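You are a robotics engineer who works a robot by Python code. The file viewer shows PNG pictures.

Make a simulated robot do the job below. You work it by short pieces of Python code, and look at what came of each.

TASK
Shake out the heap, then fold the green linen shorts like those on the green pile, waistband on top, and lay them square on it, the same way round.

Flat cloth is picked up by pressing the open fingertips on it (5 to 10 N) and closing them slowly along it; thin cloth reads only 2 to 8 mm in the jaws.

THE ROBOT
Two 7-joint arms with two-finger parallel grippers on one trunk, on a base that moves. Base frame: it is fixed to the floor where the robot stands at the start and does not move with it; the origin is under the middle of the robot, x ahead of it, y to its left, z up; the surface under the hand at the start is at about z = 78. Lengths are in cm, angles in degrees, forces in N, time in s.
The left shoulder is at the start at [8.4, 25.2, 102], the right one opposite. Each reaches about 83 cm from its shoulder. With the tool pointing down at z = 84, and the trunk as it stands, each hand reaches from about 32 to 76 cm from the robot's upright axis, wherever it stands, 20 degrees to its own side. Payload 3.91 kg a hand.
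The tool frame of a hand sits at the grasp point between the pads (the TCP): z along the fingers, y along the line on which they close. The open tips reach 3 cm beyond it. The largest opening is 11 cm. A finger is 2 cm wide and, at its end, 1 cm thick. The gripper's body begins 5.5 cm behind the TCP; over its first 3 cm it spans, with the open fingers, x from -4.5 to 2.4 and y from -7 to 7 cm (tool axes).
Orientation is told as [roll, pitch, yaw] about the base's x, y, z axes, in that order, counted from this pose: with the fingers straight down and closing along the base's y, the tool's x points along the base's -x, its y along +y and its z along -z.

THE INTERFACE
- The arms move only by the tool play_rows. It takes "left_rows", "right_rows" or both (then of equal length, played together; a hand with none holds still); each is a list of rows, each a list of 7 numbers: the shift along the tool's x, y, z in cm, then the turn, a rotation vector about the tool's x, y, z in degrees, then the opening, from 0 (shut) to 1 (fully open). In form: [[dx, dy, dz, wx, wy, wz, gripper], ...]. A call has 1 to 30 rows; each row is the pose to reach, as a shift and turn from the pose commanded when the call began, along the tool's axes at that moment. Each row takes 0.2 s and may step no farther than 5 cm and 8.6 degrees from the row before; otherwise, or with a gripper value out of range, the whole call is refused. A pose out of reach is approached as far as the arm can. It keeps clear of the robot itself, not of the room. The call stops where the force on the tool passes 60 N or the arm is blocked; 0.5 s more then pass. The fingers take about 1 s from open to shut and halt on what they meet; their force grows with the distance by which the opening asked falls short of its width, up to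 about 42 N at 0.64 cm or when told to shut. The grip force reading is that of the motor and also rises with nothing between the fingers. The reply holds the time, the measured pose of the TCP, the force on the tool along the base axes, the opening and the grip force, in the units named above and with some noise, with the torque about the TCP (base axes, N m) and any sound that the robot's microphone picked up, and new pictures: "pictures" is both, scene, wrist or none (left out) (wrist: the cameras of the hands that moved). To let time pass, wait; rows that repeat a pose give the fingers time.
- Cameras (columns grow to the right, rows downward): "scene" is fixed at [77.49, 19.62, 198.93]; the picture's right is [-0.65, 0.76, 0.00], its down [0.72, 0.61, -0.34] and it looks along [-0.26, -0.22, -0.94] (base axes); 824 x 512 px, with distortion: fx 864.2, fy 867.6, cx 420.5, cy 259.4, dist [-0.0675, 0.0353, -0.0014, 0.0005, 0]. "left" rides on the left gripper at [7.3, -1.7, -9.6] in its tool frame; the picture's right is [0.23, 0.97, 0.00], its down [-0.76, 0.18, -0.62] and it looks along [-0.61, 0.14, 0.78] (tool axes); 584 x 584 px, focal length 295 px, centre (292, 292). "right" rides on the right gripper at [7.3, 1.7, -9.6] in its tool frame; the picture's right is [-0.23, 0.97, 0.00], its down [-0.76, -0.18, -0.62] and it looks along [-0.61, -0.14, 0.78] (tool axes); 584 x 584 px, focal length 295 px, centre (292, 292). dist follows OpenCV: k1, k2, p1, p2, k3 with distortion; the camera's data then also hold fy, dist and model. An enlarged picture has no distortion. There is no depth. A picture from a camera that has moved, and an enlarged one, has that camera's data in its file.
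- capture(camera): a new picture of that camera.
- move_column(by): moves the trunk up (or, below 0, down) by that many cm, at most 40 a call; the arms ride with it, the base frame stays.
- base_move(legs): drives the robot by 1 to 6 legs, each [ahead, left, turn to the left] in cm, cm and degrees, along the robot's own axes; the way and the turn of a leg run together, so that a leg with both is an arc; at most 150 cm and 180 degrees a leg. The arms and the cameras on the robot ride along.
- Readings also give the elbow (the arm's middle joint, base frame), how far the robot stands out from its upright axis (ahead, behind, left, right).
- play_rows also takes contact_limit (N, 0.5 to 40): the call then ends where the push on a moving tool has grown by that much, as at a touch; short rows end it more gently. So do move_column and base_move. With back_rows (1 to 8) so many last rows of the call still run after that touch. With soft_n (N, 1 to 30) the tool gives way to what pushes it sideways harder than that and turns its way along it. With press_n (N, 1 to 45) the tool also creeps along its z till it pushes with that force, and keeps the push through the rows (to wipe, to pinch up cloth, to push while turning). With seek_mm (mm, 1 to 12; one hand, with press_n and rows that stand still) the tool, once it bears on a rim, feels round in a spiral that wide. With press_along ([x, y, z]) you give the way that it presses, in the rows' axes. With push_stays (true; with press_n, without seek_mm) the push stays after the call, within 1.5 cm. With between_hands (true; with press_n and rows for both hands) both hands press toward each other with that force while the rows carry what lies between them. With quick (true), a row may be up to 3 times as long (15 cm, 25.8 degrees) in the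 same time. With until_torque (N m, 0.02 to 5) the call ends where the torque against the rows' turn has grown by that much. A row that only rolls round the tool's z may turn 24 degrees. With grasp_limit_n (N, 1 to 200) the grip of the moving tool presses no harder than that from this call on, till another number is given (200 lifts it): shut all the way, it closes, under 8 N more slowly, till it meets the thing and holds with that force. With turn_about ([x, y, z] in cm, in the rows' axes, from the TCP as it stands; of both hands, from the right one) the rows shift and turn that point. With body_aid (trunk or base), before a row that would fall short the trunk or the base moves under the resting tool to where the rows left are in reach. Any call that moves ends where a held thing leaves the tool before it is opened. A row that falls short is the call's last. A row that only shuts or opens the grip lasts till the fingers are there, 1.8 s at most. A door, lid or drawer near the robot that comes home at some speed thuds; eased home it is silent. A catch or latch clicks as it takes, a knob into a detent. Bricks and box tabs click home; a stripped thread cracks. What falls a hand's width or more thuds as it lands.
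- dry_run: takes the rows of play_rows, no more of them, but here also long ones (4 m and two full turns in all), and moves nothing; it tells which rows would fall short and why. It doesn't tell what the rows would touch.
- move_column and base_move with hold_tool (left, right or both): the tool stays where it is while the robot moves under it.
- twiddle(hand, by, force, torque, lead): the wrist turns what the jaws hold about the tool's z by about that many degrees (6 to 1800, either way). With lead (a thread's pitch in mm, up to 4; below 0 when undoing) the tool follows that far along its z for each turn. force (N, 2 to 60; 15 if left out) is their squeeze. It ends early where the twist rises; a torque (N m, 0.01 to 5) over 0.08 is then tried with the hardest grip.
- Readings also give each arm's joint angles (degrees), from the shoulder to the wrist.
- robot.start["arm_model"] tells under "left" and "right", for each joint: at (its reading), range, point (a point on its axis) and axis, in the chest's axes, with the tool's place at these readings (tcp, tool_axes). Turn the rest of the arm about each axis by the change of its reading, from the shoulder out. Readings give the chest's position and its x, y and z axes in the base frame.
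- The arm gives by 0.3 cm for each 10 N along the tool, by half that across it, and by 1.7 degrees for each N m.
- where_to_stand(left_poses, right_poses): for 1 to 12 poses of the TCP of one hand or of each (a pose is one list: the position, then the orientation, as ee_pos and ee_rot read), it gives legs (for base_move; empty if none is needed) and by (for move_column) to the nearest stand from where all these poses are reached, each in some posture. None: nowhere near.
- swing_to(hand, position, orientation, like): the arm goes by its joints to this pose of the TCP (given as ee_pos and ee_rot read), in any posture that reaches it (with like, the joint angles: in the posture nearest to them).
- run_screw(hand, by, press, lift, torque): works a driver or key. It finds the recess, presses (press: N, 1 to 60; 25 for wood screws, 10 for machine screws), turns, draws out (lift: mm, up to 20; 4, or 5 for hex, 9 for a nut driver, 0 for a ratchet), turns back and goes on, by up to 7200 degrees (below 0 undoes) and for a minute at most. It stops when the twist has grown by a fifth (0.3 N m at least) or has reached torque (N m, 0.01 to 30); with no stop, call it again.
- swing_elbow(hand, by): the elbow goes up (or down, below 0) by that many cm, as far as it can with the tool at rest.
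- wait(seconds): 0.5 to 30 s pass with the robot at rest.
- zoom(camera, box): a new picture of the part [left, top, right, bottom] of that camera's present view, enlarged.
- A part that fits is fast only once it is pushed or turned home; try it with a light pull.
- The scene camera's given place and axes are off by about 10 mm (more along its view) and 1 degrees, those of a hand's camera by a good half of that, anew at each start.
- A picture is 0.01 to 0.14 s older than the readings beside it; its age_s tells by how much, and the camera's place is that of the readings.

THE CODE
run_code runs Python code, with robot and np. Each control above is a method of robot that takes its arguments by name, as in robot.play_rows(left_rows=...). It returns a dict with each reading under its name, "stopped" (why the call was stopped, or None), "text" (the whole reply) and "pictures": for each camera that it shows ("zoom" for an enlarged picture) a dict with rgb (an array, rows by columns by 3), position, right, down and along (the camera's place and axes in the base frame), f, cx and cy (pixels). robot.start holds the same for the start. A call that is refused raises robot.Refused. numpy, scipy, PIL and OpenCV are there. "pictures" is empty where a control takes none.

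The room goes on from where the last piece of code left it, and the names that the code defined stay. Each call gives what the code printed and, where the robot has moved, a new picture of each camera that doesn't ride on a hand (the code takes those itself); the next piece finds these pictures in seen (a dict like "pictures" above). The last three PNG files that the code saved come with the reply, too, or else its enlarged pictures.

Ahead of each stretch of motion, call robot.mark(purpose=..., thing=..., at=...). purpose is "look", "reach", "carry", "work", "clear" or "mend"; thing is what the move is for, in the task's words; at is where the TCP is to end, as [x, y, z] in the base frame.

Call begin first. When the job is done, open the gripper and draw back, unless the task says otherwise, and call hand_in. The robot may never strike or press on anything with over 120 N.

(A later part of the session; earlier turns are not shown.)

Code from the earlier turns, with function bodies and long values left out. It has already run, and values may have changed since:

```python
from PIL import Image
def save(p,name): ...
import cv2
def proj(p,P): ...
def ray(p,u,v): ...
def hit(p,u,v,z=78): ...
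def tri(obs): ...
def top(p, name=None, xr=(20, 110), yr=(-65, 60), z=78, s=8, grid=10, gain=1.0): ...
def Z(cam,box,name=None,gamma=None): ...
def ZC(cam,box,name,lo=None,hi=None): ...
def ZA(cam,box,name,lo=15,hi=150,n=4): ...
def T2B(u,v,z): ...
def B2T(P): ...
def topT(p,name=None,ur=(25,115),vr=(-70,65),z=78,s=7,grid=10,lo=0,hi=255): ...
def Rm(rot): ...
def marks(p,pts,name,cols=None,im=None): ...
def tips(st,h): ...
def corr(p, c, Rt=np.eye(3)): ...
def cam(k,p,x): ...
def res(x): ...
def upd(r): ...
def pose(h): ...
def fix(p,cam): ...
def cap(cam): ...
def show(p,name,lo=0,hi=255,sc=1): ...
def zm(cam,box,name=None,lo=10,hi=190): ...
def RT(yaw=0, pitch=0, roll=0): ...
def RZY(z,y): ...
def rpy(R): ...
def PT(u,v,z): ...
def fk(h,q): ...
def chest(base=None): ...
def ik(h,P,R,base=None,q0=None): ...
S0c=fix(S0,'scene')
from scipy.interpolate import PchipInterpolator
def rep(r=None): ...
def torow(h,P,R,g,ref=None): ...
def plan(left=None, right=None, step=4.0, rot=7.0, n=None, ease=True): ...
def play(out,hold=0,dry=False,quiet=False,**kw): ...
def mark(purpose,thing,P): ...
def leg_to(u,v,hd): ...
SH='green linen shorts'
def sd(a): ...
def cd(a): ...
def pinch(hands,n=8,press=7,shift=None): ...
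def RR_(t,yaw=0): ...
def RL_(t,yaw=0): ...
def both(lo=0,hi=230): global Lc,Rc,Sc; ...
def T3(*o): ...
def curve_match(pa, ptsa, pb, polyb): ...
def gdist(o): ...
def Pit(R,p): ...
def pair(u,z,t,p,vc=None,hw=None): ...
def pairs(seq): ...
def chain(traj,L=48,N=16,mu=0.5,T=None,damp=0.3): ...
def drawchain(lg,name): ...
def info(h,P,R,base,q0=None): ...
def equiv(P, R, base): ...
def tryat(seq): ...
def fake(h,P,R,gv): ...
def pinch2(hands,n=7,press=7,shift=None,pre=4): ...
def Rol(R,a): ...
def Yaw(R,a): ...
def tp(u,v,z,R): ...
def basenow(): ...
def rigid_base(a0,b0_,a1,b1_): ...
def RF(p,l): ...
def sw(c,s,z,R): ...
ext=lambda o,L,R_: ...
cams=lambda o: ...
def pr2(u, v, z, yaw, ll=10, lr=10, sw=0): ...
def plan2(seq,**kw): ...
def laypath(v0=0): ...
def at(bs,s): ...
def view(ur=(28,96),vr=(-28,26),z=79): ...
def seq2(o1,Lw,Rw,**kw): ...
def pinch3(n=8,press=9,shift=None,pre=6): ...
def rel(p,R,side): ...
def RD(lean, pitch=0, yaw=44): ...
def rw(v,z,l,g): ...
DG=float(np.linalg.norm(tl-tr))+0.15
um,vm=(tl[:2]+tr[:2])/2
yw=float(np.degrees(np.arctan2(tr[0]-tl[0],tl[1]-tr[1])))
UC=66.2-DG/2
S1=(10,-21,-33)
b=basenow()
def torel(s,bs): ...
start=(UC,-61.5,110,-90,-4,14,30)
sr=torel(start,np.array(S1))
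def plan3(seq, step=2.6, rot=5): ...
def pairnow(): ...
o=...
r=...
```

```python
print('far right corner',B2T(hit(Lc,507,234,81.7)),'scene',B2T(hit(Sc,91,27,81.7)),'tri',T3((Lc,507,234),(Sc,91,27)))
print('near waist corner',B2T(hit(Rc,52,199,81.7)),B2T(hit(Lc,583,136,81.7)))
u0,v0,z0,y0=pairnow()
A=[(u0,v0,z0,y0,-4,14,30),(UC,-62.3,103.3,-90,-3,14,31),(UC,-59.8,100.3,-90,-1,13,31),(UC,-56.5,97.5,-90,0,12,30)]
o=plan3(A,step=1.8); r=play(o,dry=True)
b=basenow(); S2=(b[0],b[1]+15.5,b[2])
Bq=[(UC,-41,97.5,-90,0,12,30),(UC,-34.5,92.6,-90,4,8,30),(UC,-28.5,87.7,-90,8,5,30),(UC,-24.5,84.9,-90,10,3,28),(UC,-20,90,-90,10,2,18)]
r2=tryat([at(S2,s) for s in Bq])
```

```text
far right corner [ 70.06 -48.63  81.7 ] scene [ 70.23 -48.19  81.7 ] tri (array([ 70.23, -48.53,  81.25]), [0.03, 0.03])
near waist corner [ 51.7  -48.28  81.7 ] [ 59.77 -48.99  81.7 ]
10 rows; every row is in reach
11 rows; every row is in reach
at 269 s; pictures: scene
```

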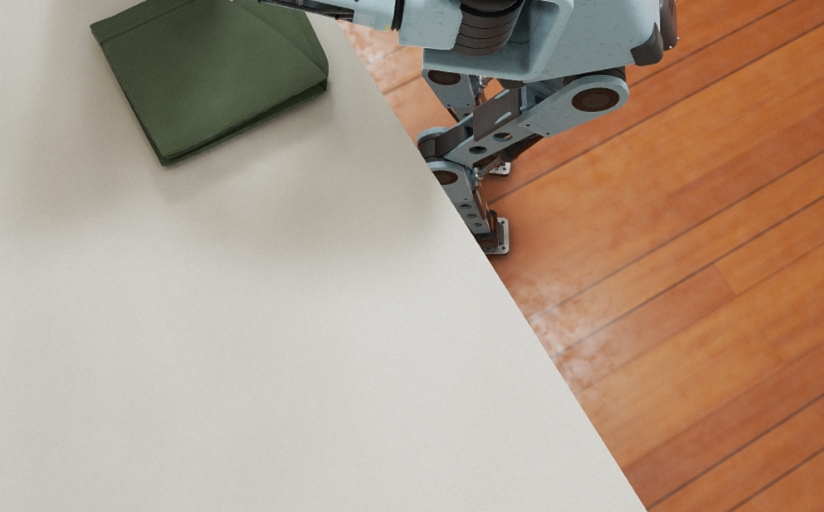

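```python
Spile=Sc
mark('carry',SH,pr2(*Bq[3])[0][0])
r=play(o,quiet=True)
if not r['stopped']:
    r=upd(robot.base_move(legs=[leg_to(*S2)])); rep(r); print(np.round(pairnow(),1))
def viewp(z=82.5): both(); topT(Sc,'t.png',ur=(32,80),vr=(-62,-10),z=z,s=14,grid=5,lo=10,hi=200)
viewp()
```

```text
left T [ 66.29 -39.54  99.99] z [-0.   -0.5  -0.87] y [ 0.    0.87 -0.5 ] F [-0.7  0.4 -0.9] w 0.56 gf 41.9 q [109.  17. -72.  70. -99.  72. -96.]
right T [ 45.11 -39.53  99.97] z [ 0.21 -0.49 -0.85] y [-0.   -0.86  0.5 ] F [-0.2 -0.5 -2. ] w 0.47 gf 41.9 q [ 132.   20. -103.  115. -105.   97.   57.]
base [10.23 -5.5 ] -33.4 chest [ 14.05  -8.13 115.07] t 273.4
[ 56.  -41.   97.5 -90.1]
at 273 s; pictures: scene, w.png, t.png
```

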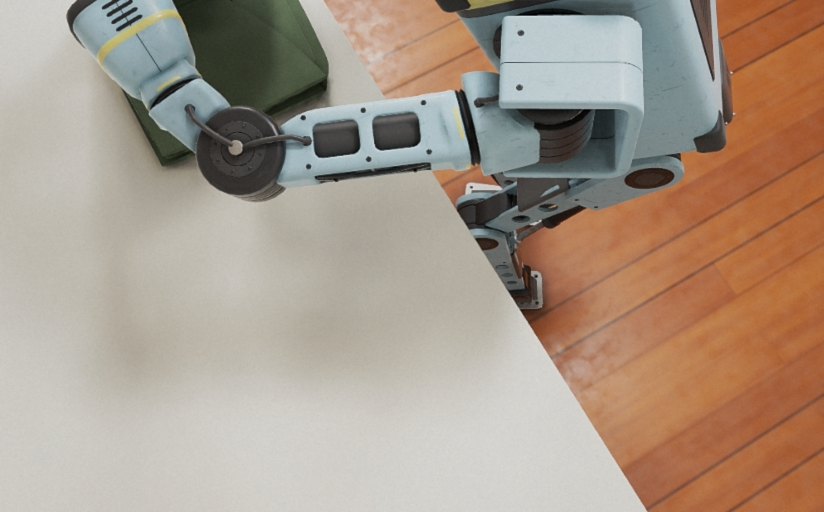

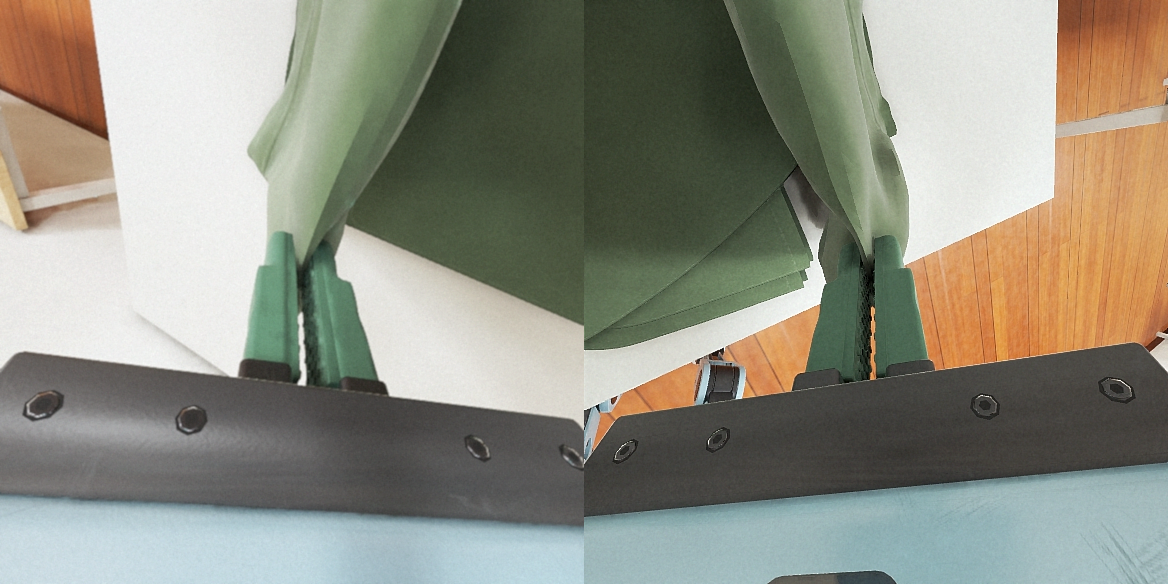

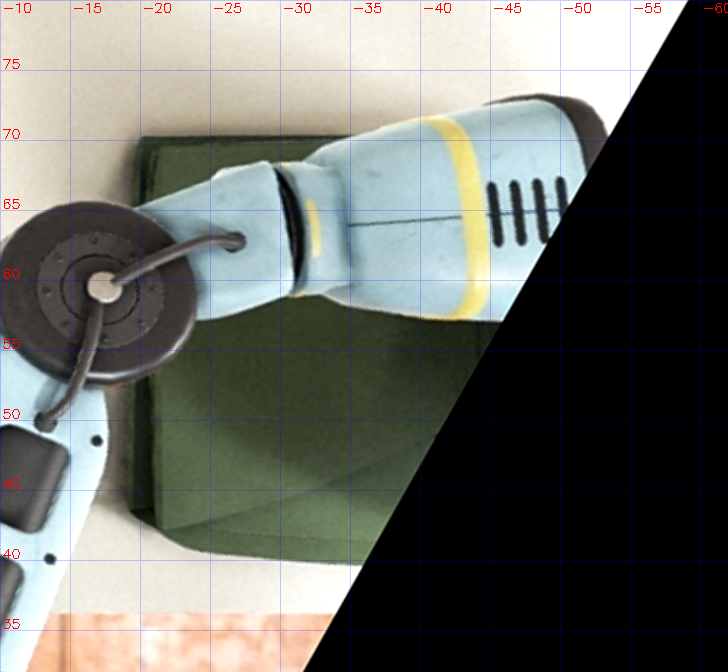

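```python
u0,v0,z0,y0=pairnow()
o=plan3([(u0,v0,z0,y0,0,12,30),(UC,-37.5,95.6,-90,2,10,30),(UC,-33,91.8,-90,5,8,30),(UC,-29,88.2,-90,8,6,30),(UC,-26.3,85.8,-90,9,4,30)],step=2.0); r=play(o,dry=True)
if 'every row' in r['text']:
    r=play(o); print(np.round(pairnow(),1)); viewp()
    Image.fromarray(np.hstack([topT(p,None,ur=(34,78),vr=(-54,-16),z=82.5,s=14,grid=2,lo=10,hi=200) for p in(Lc,Rc)])).save('a.png')
```

```text
11 rows; every row is in reach
left T [ 66.64 -24.89  88.28] z [-0.16 -0.5  -0.85] y [ 0.    0.86 -0.5 ] F [-0.9 -0.5 -0.8] w 0.56 gf 41.6 q [  92.   40.  -70.   90.  -93.   66. -106.]
right T [ 45.4  -24.89  88.31] z [ 0.07 -0.5  -0.87] y [ 0.   -0.87  0.5 ] F [ 0.2 -0.5 -0.9] w 0.47 gf 42.4 q [ 118.   -7. -108.  100. -104.  100.   73.]
base [10.22 -5.49] -33.4 chest [ 14.05  -8.16 115.07] t 276.0
[ 55.9 -26.3  85.8 -90. ]
at 276 s; pictures: scene, w.png, t.png, a.png
```

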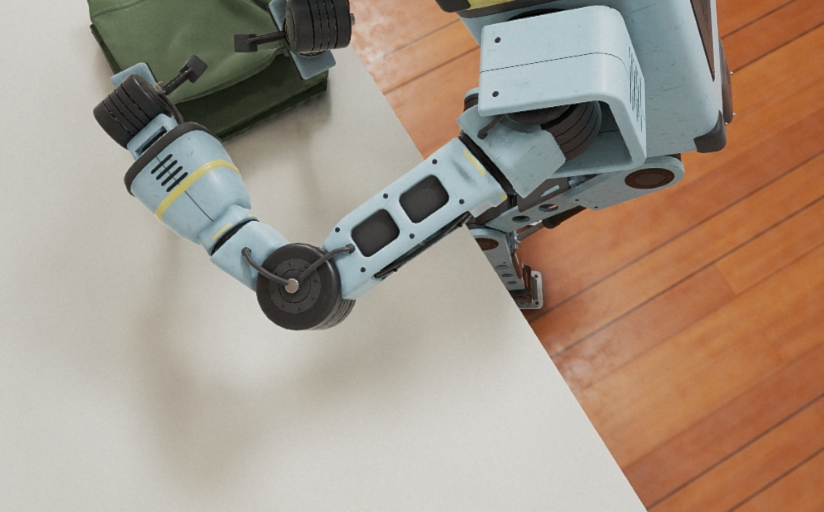

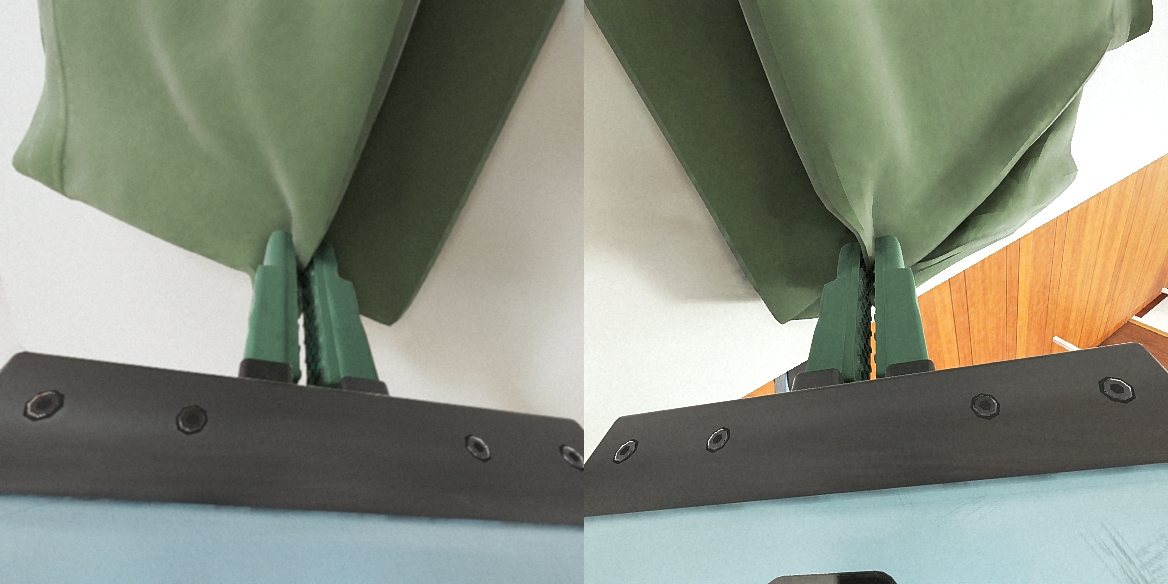

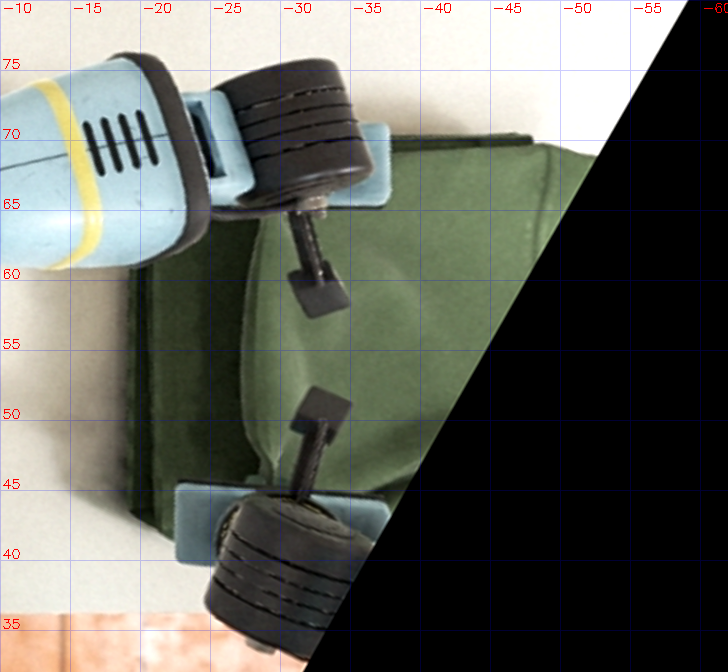

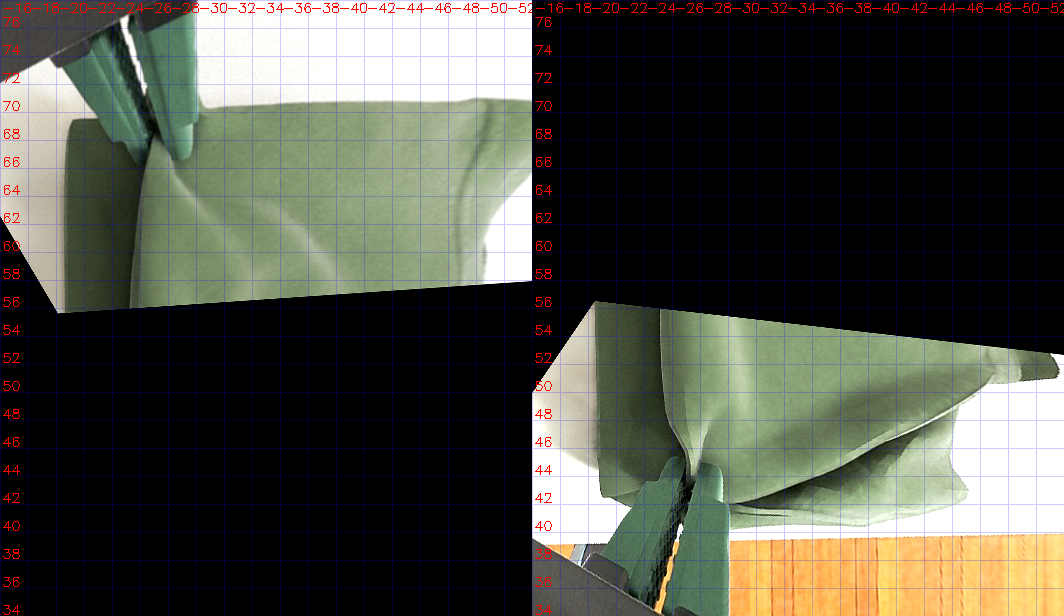

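```python
u0,v0,z0,y0=pairnow()
o=plan3([(u0,v0,z0,y0,9,4,30),(UC+0.3,-24.5,85.3,-90,9,4,31),(UC+0.4,-23.3,84.7,-90,9,4,32)],step=1.0); r=play(o,dry=True)
if 'every row' in r['text']:
    r=play(o); print(np.round(pairnow(),1)); viewp()
    Image.fromarray(np.hstack([topT(p,None,ur=(35,75),vr=(-55,-15),z=83,s=15,grid=5,lo=10,hi=200) for p in(Lc,Rc)])).save('a.png')
```

```text
5 rows; every row is in reach
left T [ 67.12 -21.82  87.17] z [-0.16 -0.52 -0.84] y [-0.    0.85 -0.53] F [-0.9 -0.5 -0.5] w 0.59 gf 42.2 q [  88.   45.  -69.   93.  -91.   63. -109.]
right T [ 45.8  -21.73  87.09] z [ 0.07 -0.53 -0.85] y [-0.   -0.85  0.53] F [-0.1 -0.6 -0.5] w 0.47 gf 41.6 q [ 116.  -13. -109.   94. -104.  101.   74.]
base [10.22 -5.49] -33.4 chest [ 14.03  -8.15 115.07] t 277.5
[ 56.3 -23.3  84.7 -90.2]
at 278 s; pictures: scene, w.png, t.png, a.png
```

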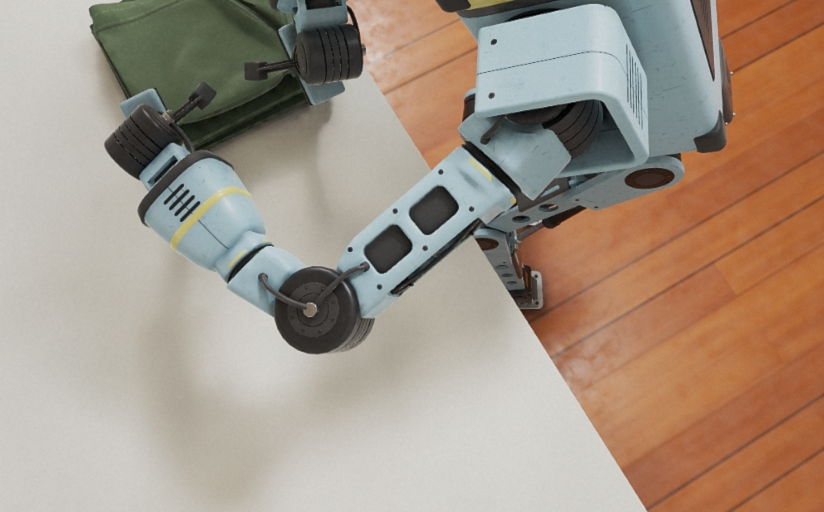

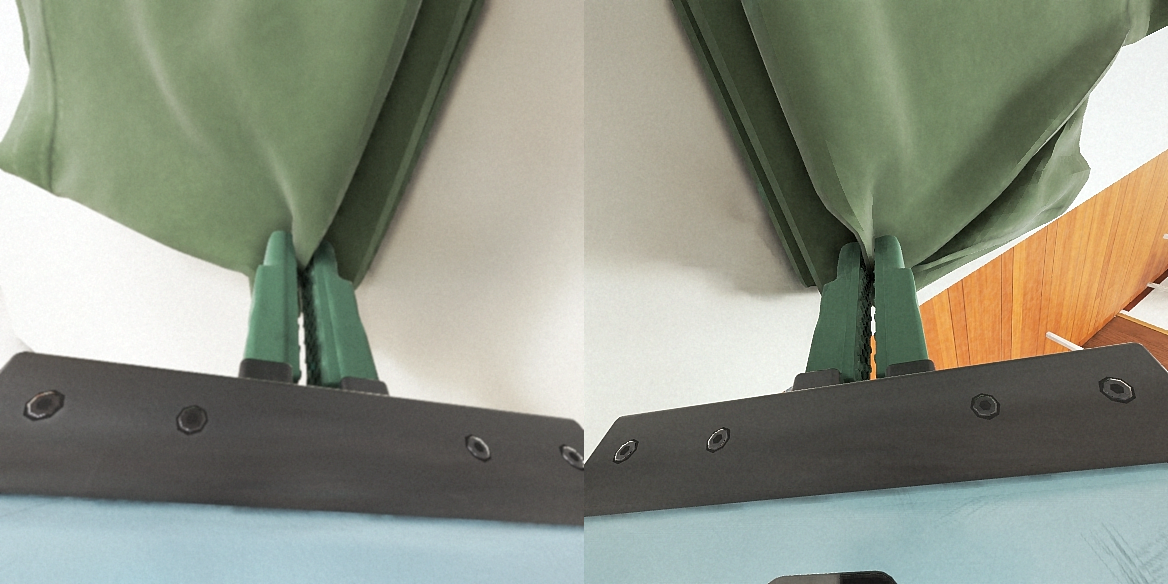

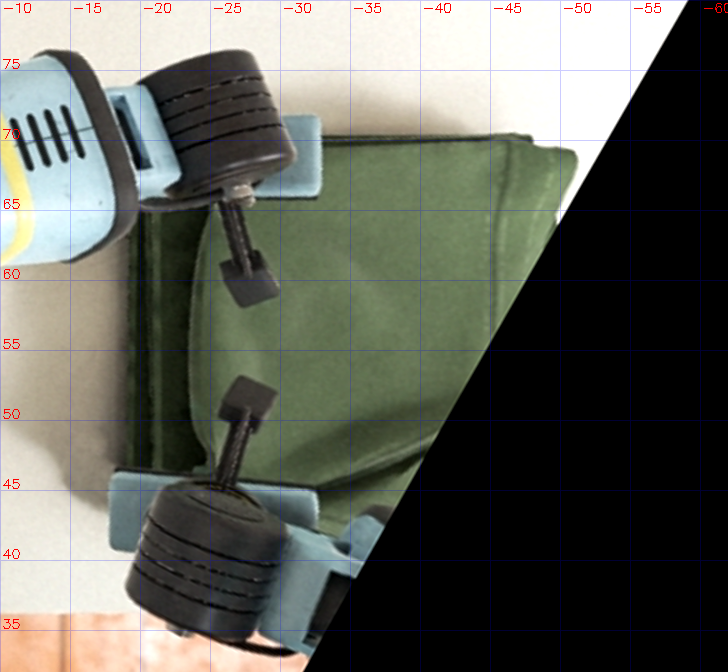

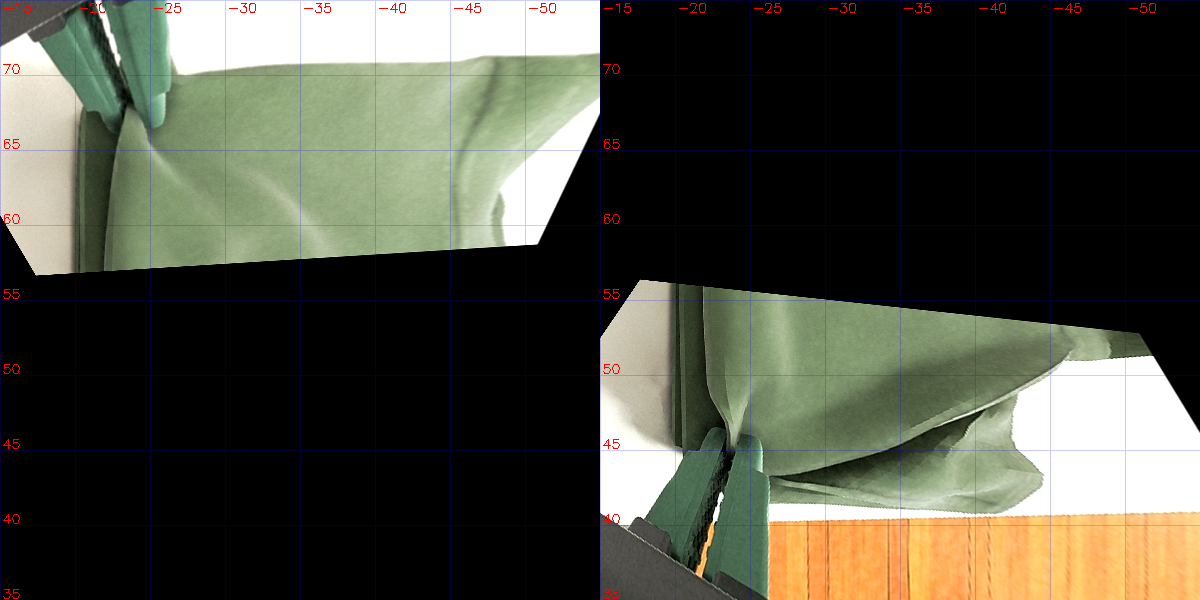

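```python
pl,Rl=pose('left');pr,Rr=pose('right')
def rel2(p,R): return [(p+PT(0,0,-0.3),R,0.0),(p+PT(0,0,-0.4),R,0.14),(p+PT(0,0,-0.3),R,0.26),(p+PT(0,0.3,0.3),Rol(R,3),0.26),(p+PT(0,0.8,1.8),Rol(R,7),0.26),(p+PT(0,1.0,4.2),Rol(R,12),0.28)]
o1={'left':rel2(pl,Rl),'right':rel2(pr,Rr)}
o=seq2(o1,[(pl+PT(0,6,12),Rol(Rl,18),0.5),(PT(58,14,104),RL_(12,-60),1.0)],[(pr+PT(1,-2,12),Rol(Rr,22),0.5),(PT(56,-36,108),RR_(8,-90),1.0)],step=3.6)
r=play(o,dry=True)
if 'every row' in r['text']:
    mark('clear',SH,o['left'][-1][0]); r=play(o); viewp(83.5); a=zm('scene',[70,0,350,190],'a.png',15,170)
```

```text
19 rows; every row is in reach
left T [ 57.98  14.01 104.07] z [-0.17 -0.1  -0.98] y [-0.5   0.87 -0.  ] F [-0.6  0.5 -0.4] w 11.0 gf 0.0 q [108. 100. -65. 128. -67. 101. -85.]
right T [ 56.02 -36.05 108.02] z [ 0.14 -0.   -0.99] y [-0. -1.  0.] F [-0.6  0.2 -0.5] w 11.0 gf 0.1 q [125.  11. -81.  78. -88.  96.  35.]
base [10.22 -5.49] -33.4 chest [ 14.04  -8.14 115.08] t 281.8
at 282 s; pictures: scene, w.png, t.png, a.png
```

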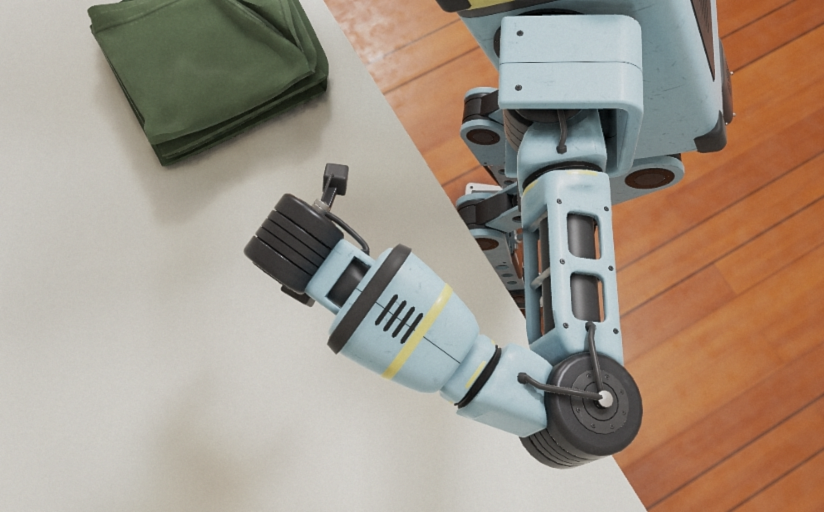

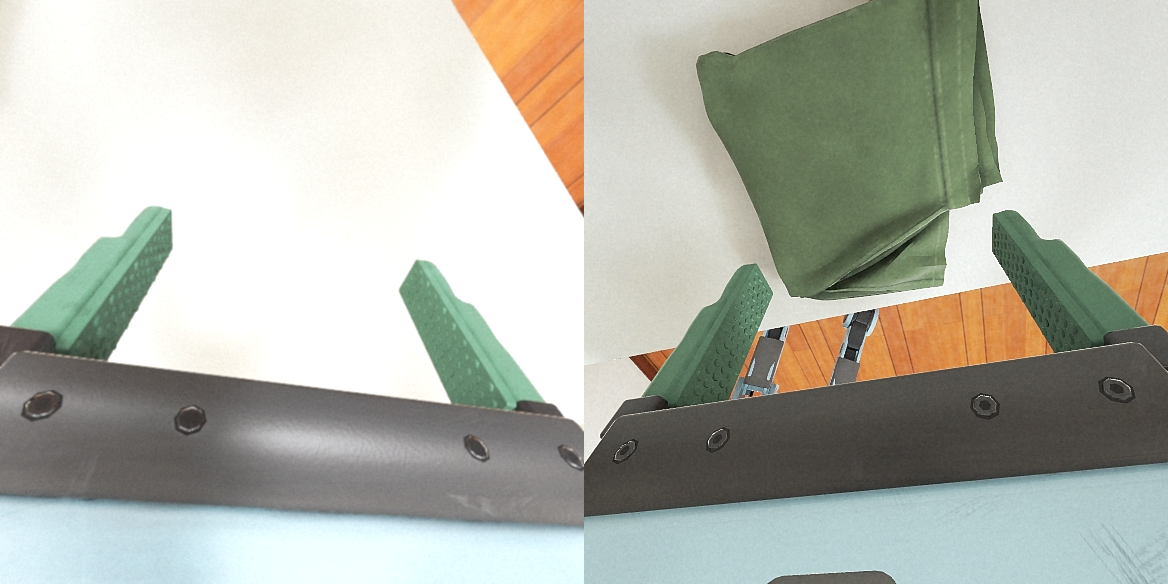

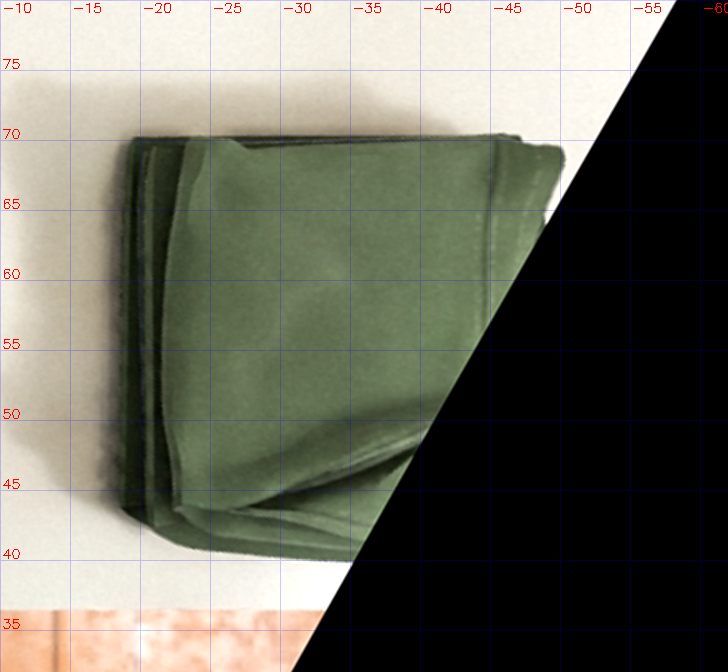

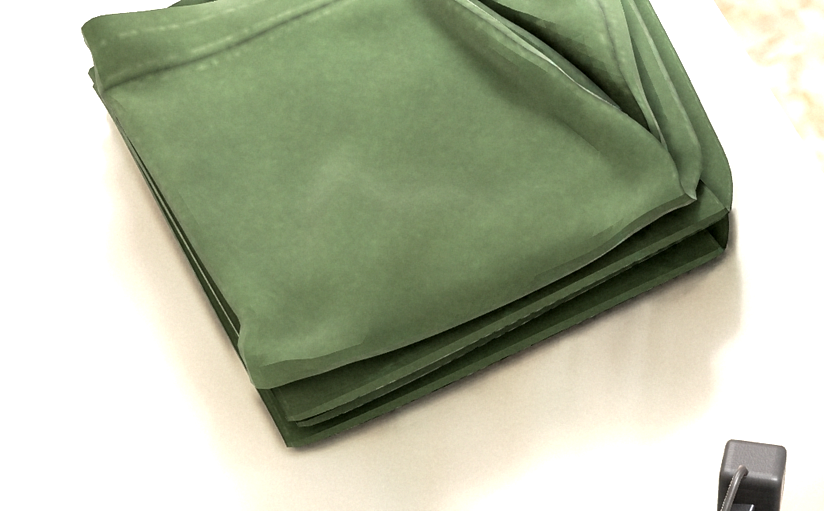

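```python
rz=zm('right',[100,0,440,320],'b.png',15,190); rn=zm('right',[200,170,430,310],'c.png',15,170)
topT(rz,'t.png',ur=(34,76),vr=(-56,-16),z=83.3,s=18,grid=5,lo=10,hi=200)
Sp0=S0c
print('pile unchanged? corner pixels', np.abs(Sc['rgb'][150:170,150:175].astype(int)-Spile['rgb'][150:170,150:175]).mean())
print('far fold corner',T3((a,256,388),(Rc,114,57)))
print('near fold corner',T3((a,690,203),(Rc,208,294)))
print('seam far end',T3((a,103,85),(Rc,344,0)))
```

```text
pile unchanged? corner pixels 6.538666666666667
far fold corner (array([ 70.29, -22.57,  85.18]), [0.11, 0.11])
near fold corner (array([ 44.55, -21.3 ,  84.73]), [0.33, 0.33])
seam far end (array([ 69.37, -43.04,  86.59]), [0.49, 0.49])
at 282 s; pictures: b.png, c.png, t.png
```

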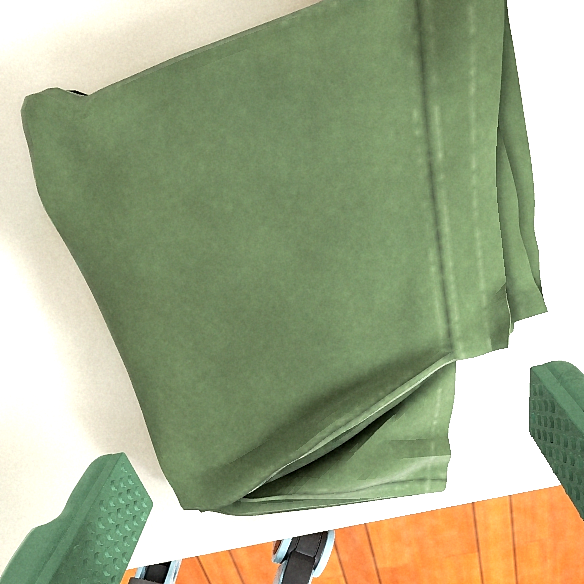

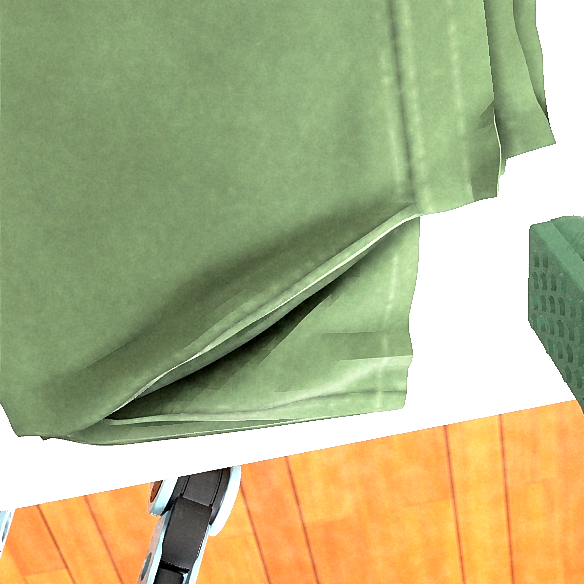

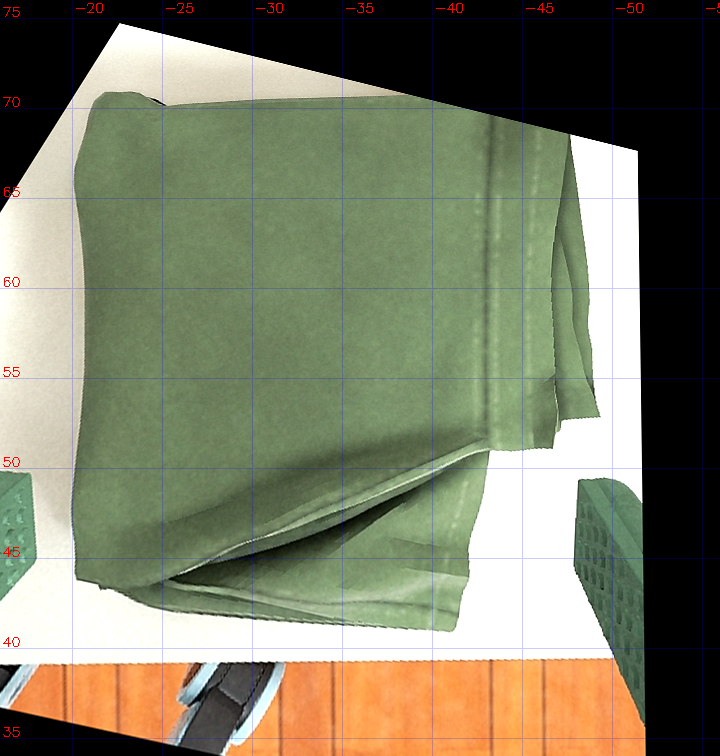

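```python
s5=zm('scene',[80,0,220,87],'a.png',15,170)
def seamv(p,z,u,vs=np.arange(-47,-40,0.05)):
    g=cv2.GaussianBlur(np.asarray(p['rgb']).astype(np.float32).mean(2),(0,0),1.2); acc=0
    for du in np.arange(-0.8,0.81,0.2):
        uv=proj(p,np.array([PT(u+du,v,z) for v in vs])).astype(np.float32)
        acc=acc+cv2.remap(g,uv[None,:,0],uv[None,:,1],cv2.INTER_LINEAR,borderValue=255)[0]
    acc=acc-cv2.GaussianBlur(acc[None],(0,0),14)[0]
    return vs[10:-10][np.argmin(acc[10:-10])]
for u in(68,66,64,62,60,58):
    print(u,[(z,round(seamv(s5,z,u),1),round(seamv(rz,z,u),1)) for z in(83,84,85,86)])
s6=zm('scene',[85,20,185,175],'b.png',10,150)
```

```text
68 [(83, np.float64(-45.7), np.float64(-43.3)), (84, np.float64(-44.9), np.float64(-43.2)), (85, np.float64(-44.1), np.float64(-43.0)), (86, np.float64(-43.3), np.float64(-42.9))]
66 [(83, np.float64(-45.3), np.float64(-43.2)), (84, np.float64(-44.6), np.float64(-43.1)), (85, np.float64(-43.8), np.float64(-42.9)), (86, np.float64(-43.0), np.float64(-42.8))]
64 [(83, np.float64(-45.0), np.float64(-43.1)), (84, np.float64(-44.2), np.float64(-43.0)), (85, np.float64(-43.5), np.float64(-42.8)), (86, np.float64(-46.5), np.float64(-46.5))]
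62 [(83, np.float64(-44.9), np.float64(-43.1)), (84, np.float64(-44.1), np.float64(-42.9)), (85, np.float64(-46.2), np.float64(-46.4)), (86, np.float64(-45.4), np.float64(-46.2))]
60 [(83, np.float64(-44.9), np.float64(-43.0)), (84, np.float64(-45.9), np.float64(-46.5)), (85, np.float64(-45.1), np.float64(-46.3)), (86, np.float64(-44.3), np.float64(-46.1))]
58 [(83, np.float64(-45.6), np.float64(-43.0)), (84, np.float64(-44.8), np.float64(-42.9)), (85, np.float64(-44.0), np.float64(-46.4)), (86, np.float64(-42.6), np.float64(-46.2))]
at 282 s; pictures: a.png, b.png
```

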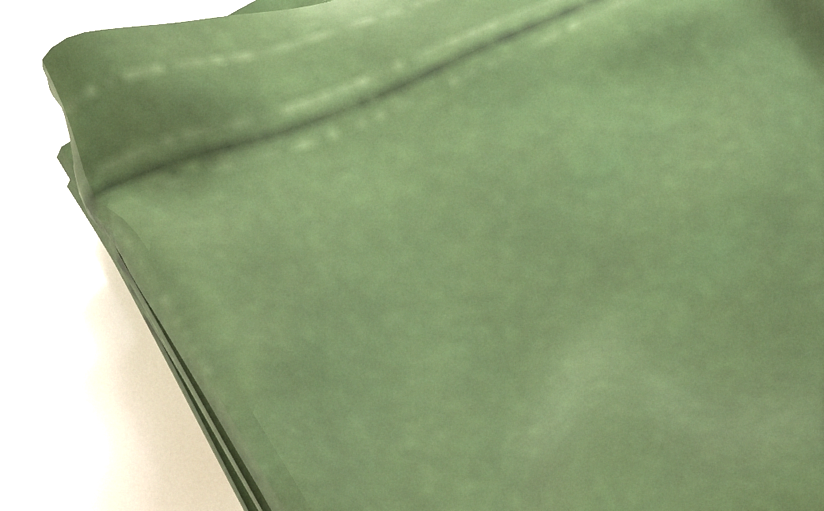

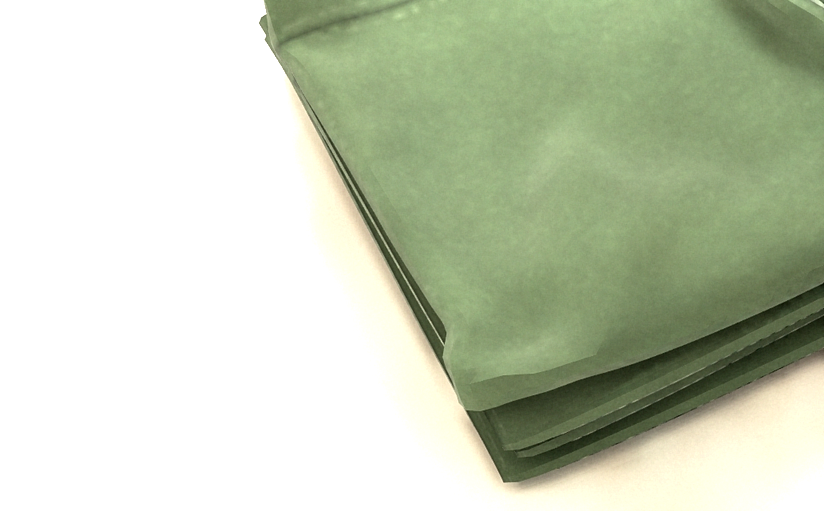

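```python
r=robot.capture(camera="scene")
from PIL import Image
p=r["pictures"]["scene"]
Image.fromarray(np.asarray(p["rgb"]).astype(np.uint8)).resize((1648,1024),Image.LANCZOS).save("final_scene.png")
l=robot.capture(camera="left")["pictures"]["left"]["rgb"]; rr=robot.capture(camera="right")["pictures"]["right"]["rgb"]
Image.fromarray(np.hstack([l,rr]).astype(np.uint8)).save("final_w.png")
print(r["text"])
```

```text
taken
at 282 s; pictures: final_scene.png, final_w.png
```

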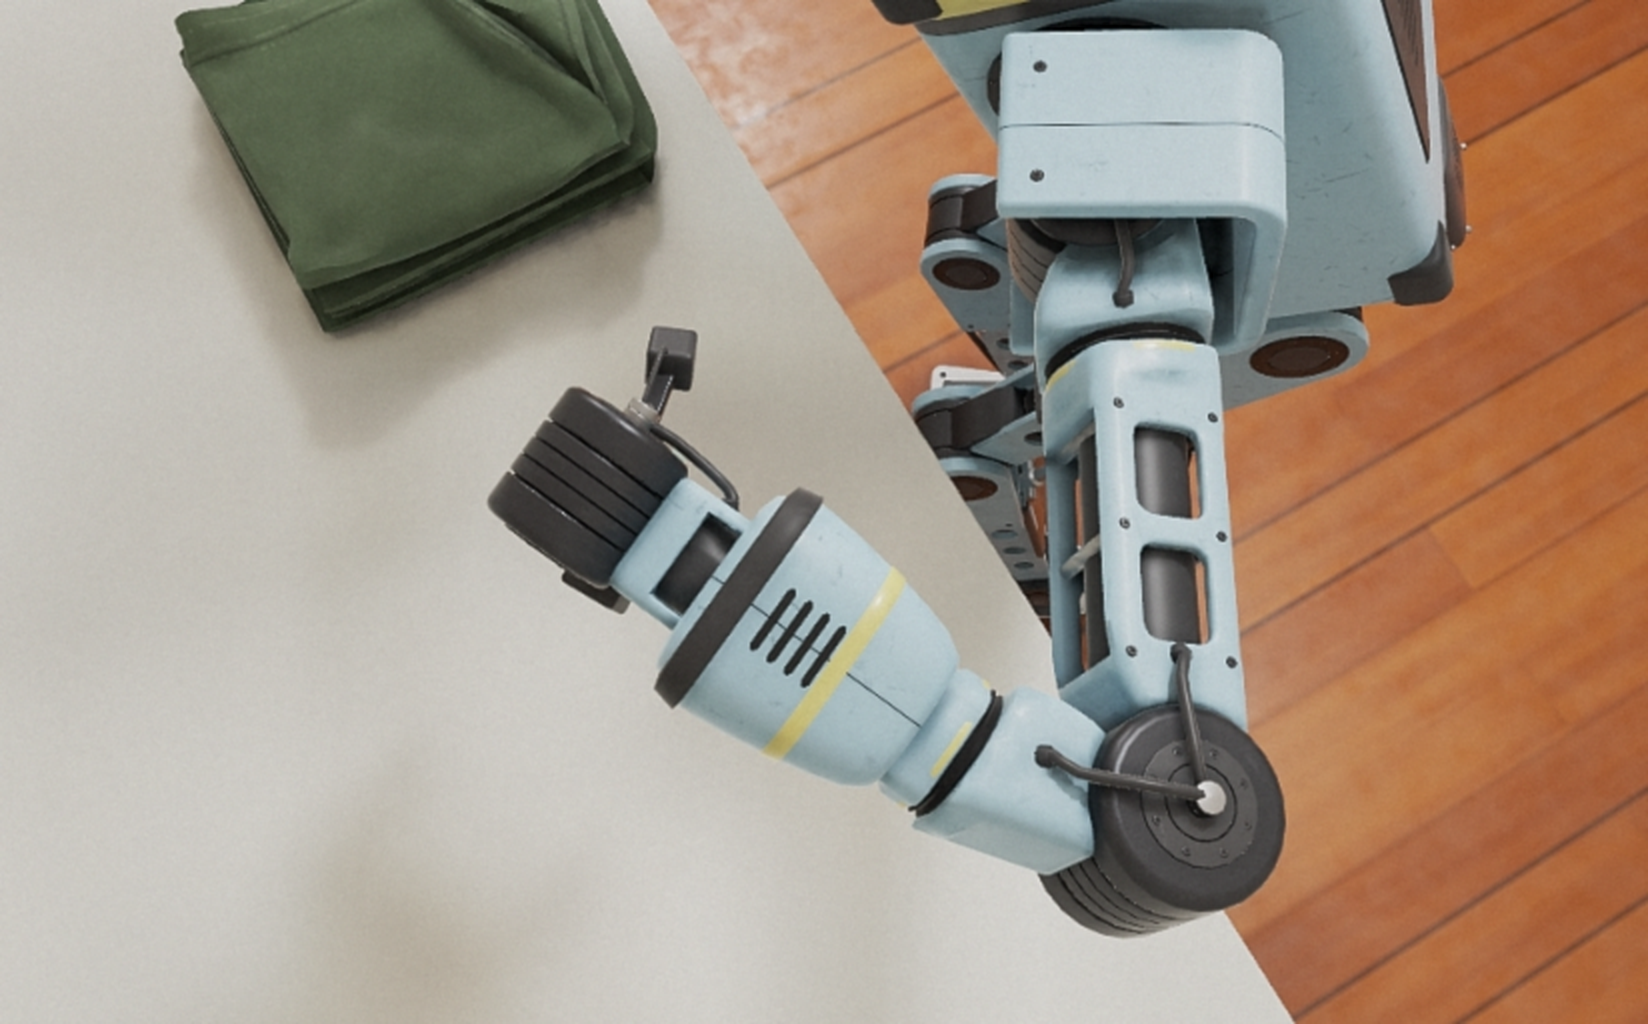

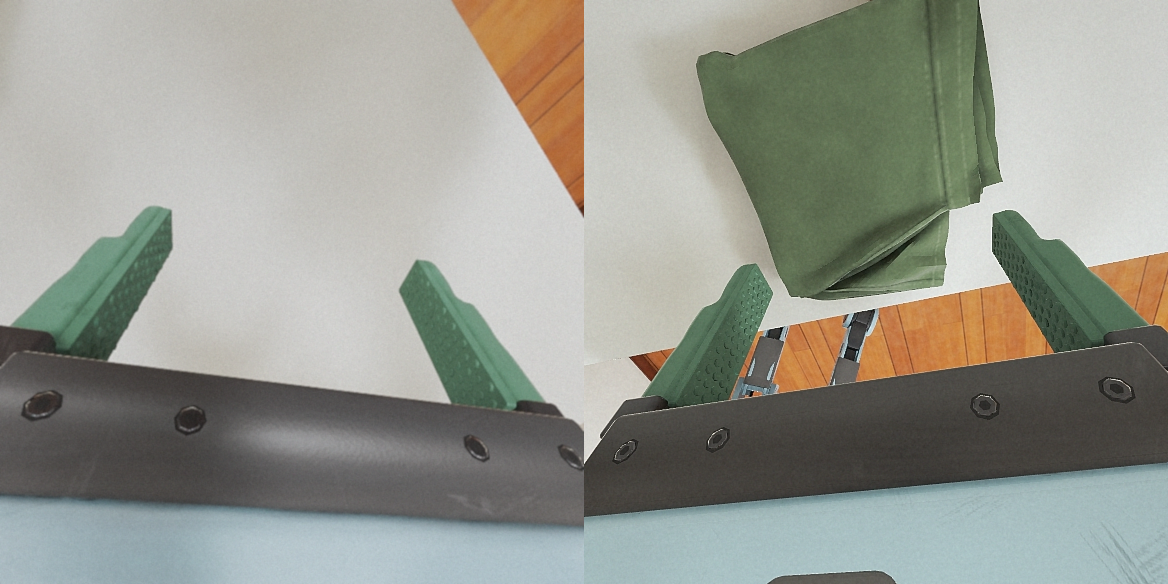

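```python
z=robot.zoom(camera="scene",box=[70,0,350,180])["pictures"]["zoom"]["rgb"]
z=np.clip((np.asarray(z).astype(float)-10)/140,0,1)**0.8*255
Image.fromarray(z.astype(np.uint8)).resize((1400,900),Image.LANCZOS).save("fz1.png")
z=robot.zoom(camera="right",box=[100,0,430,330])["pictures"]["zoom"]["rgb"]
z=np.clip((np.asarray(z).astype(float)-20)/150,0,1)*255
Image.fromarray(z.astype(np.uint8)).resize((1000,1000),Image.LANCZOS).save("fz2.png")
```

```text
at 282 s; pictures: fz1.png, fz2.png
```

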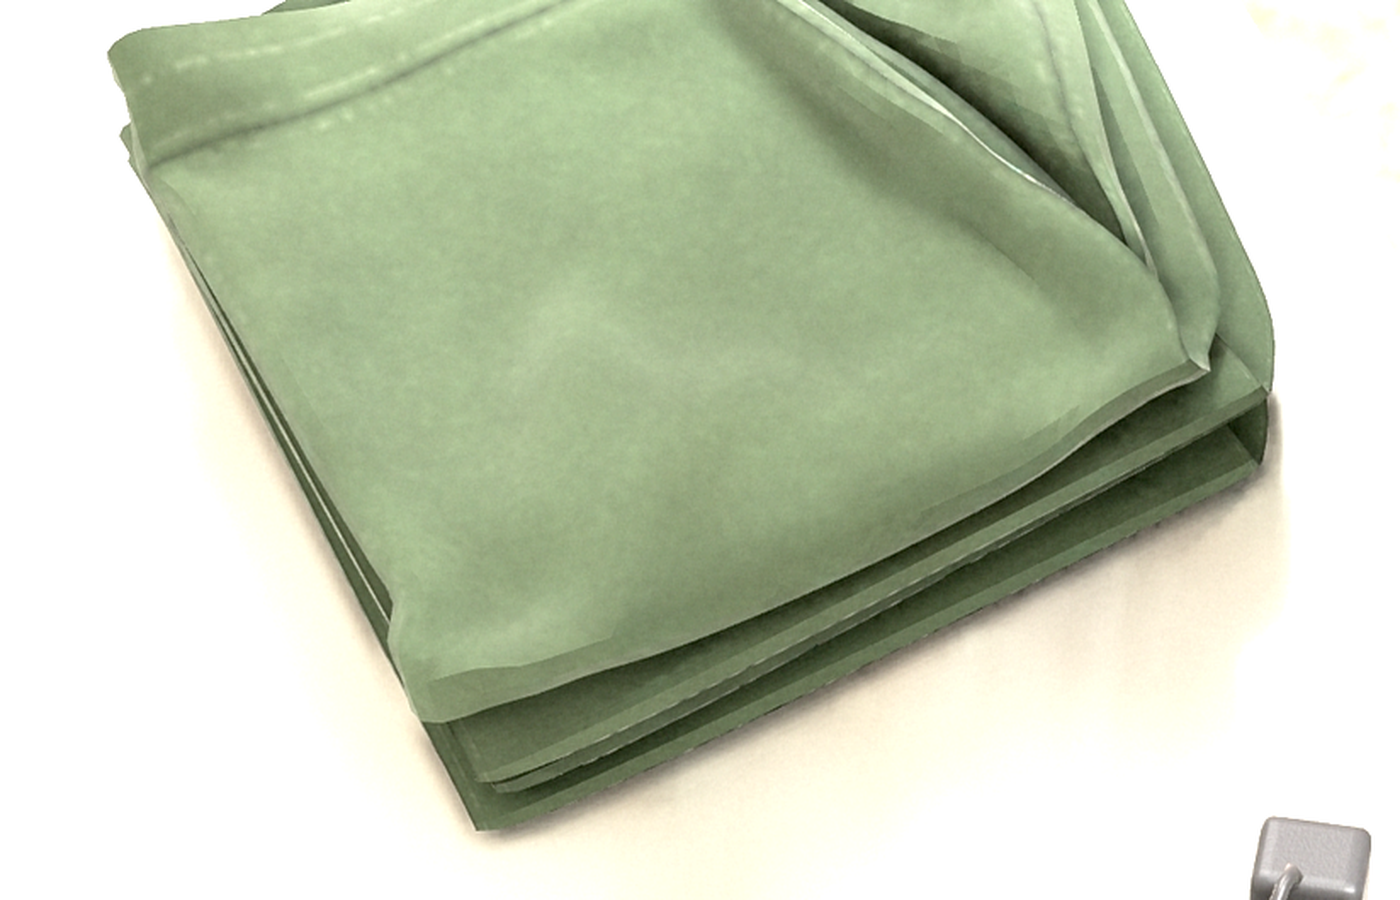

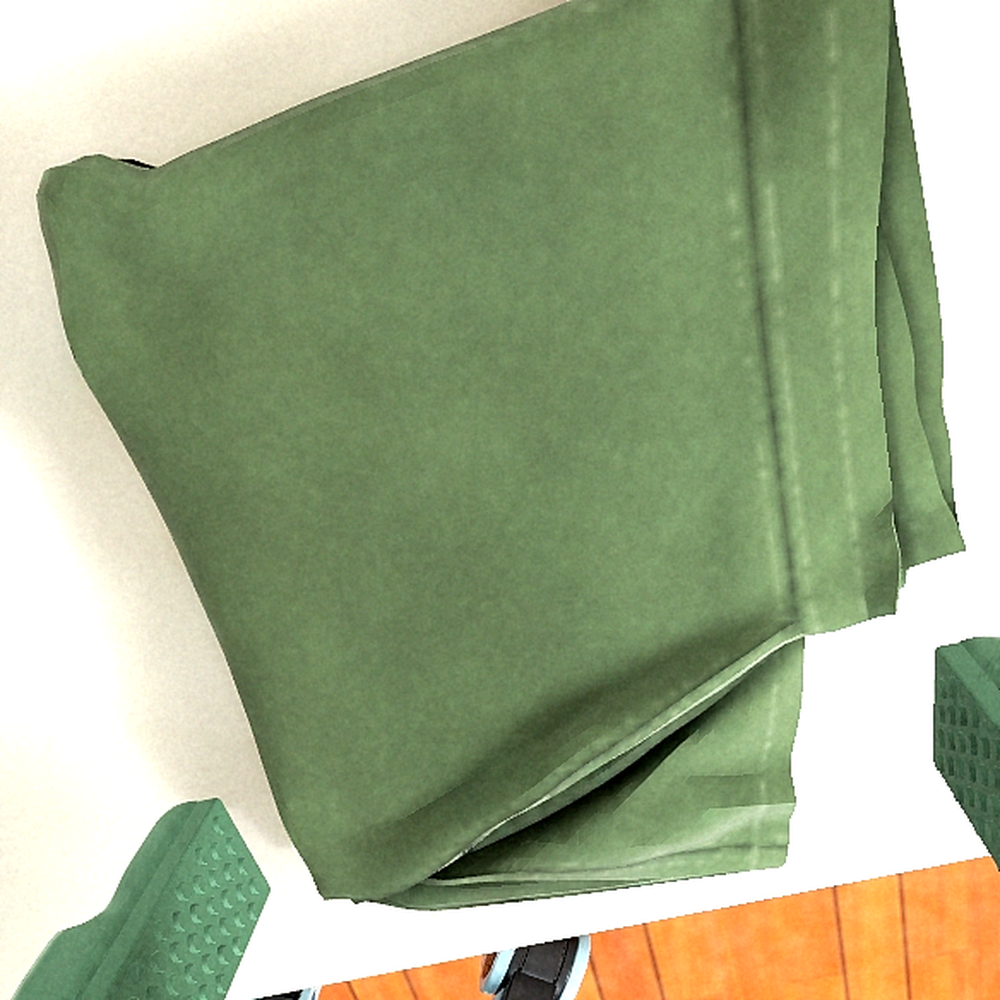

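Request:
hand_in()

```text
Handed in.
```

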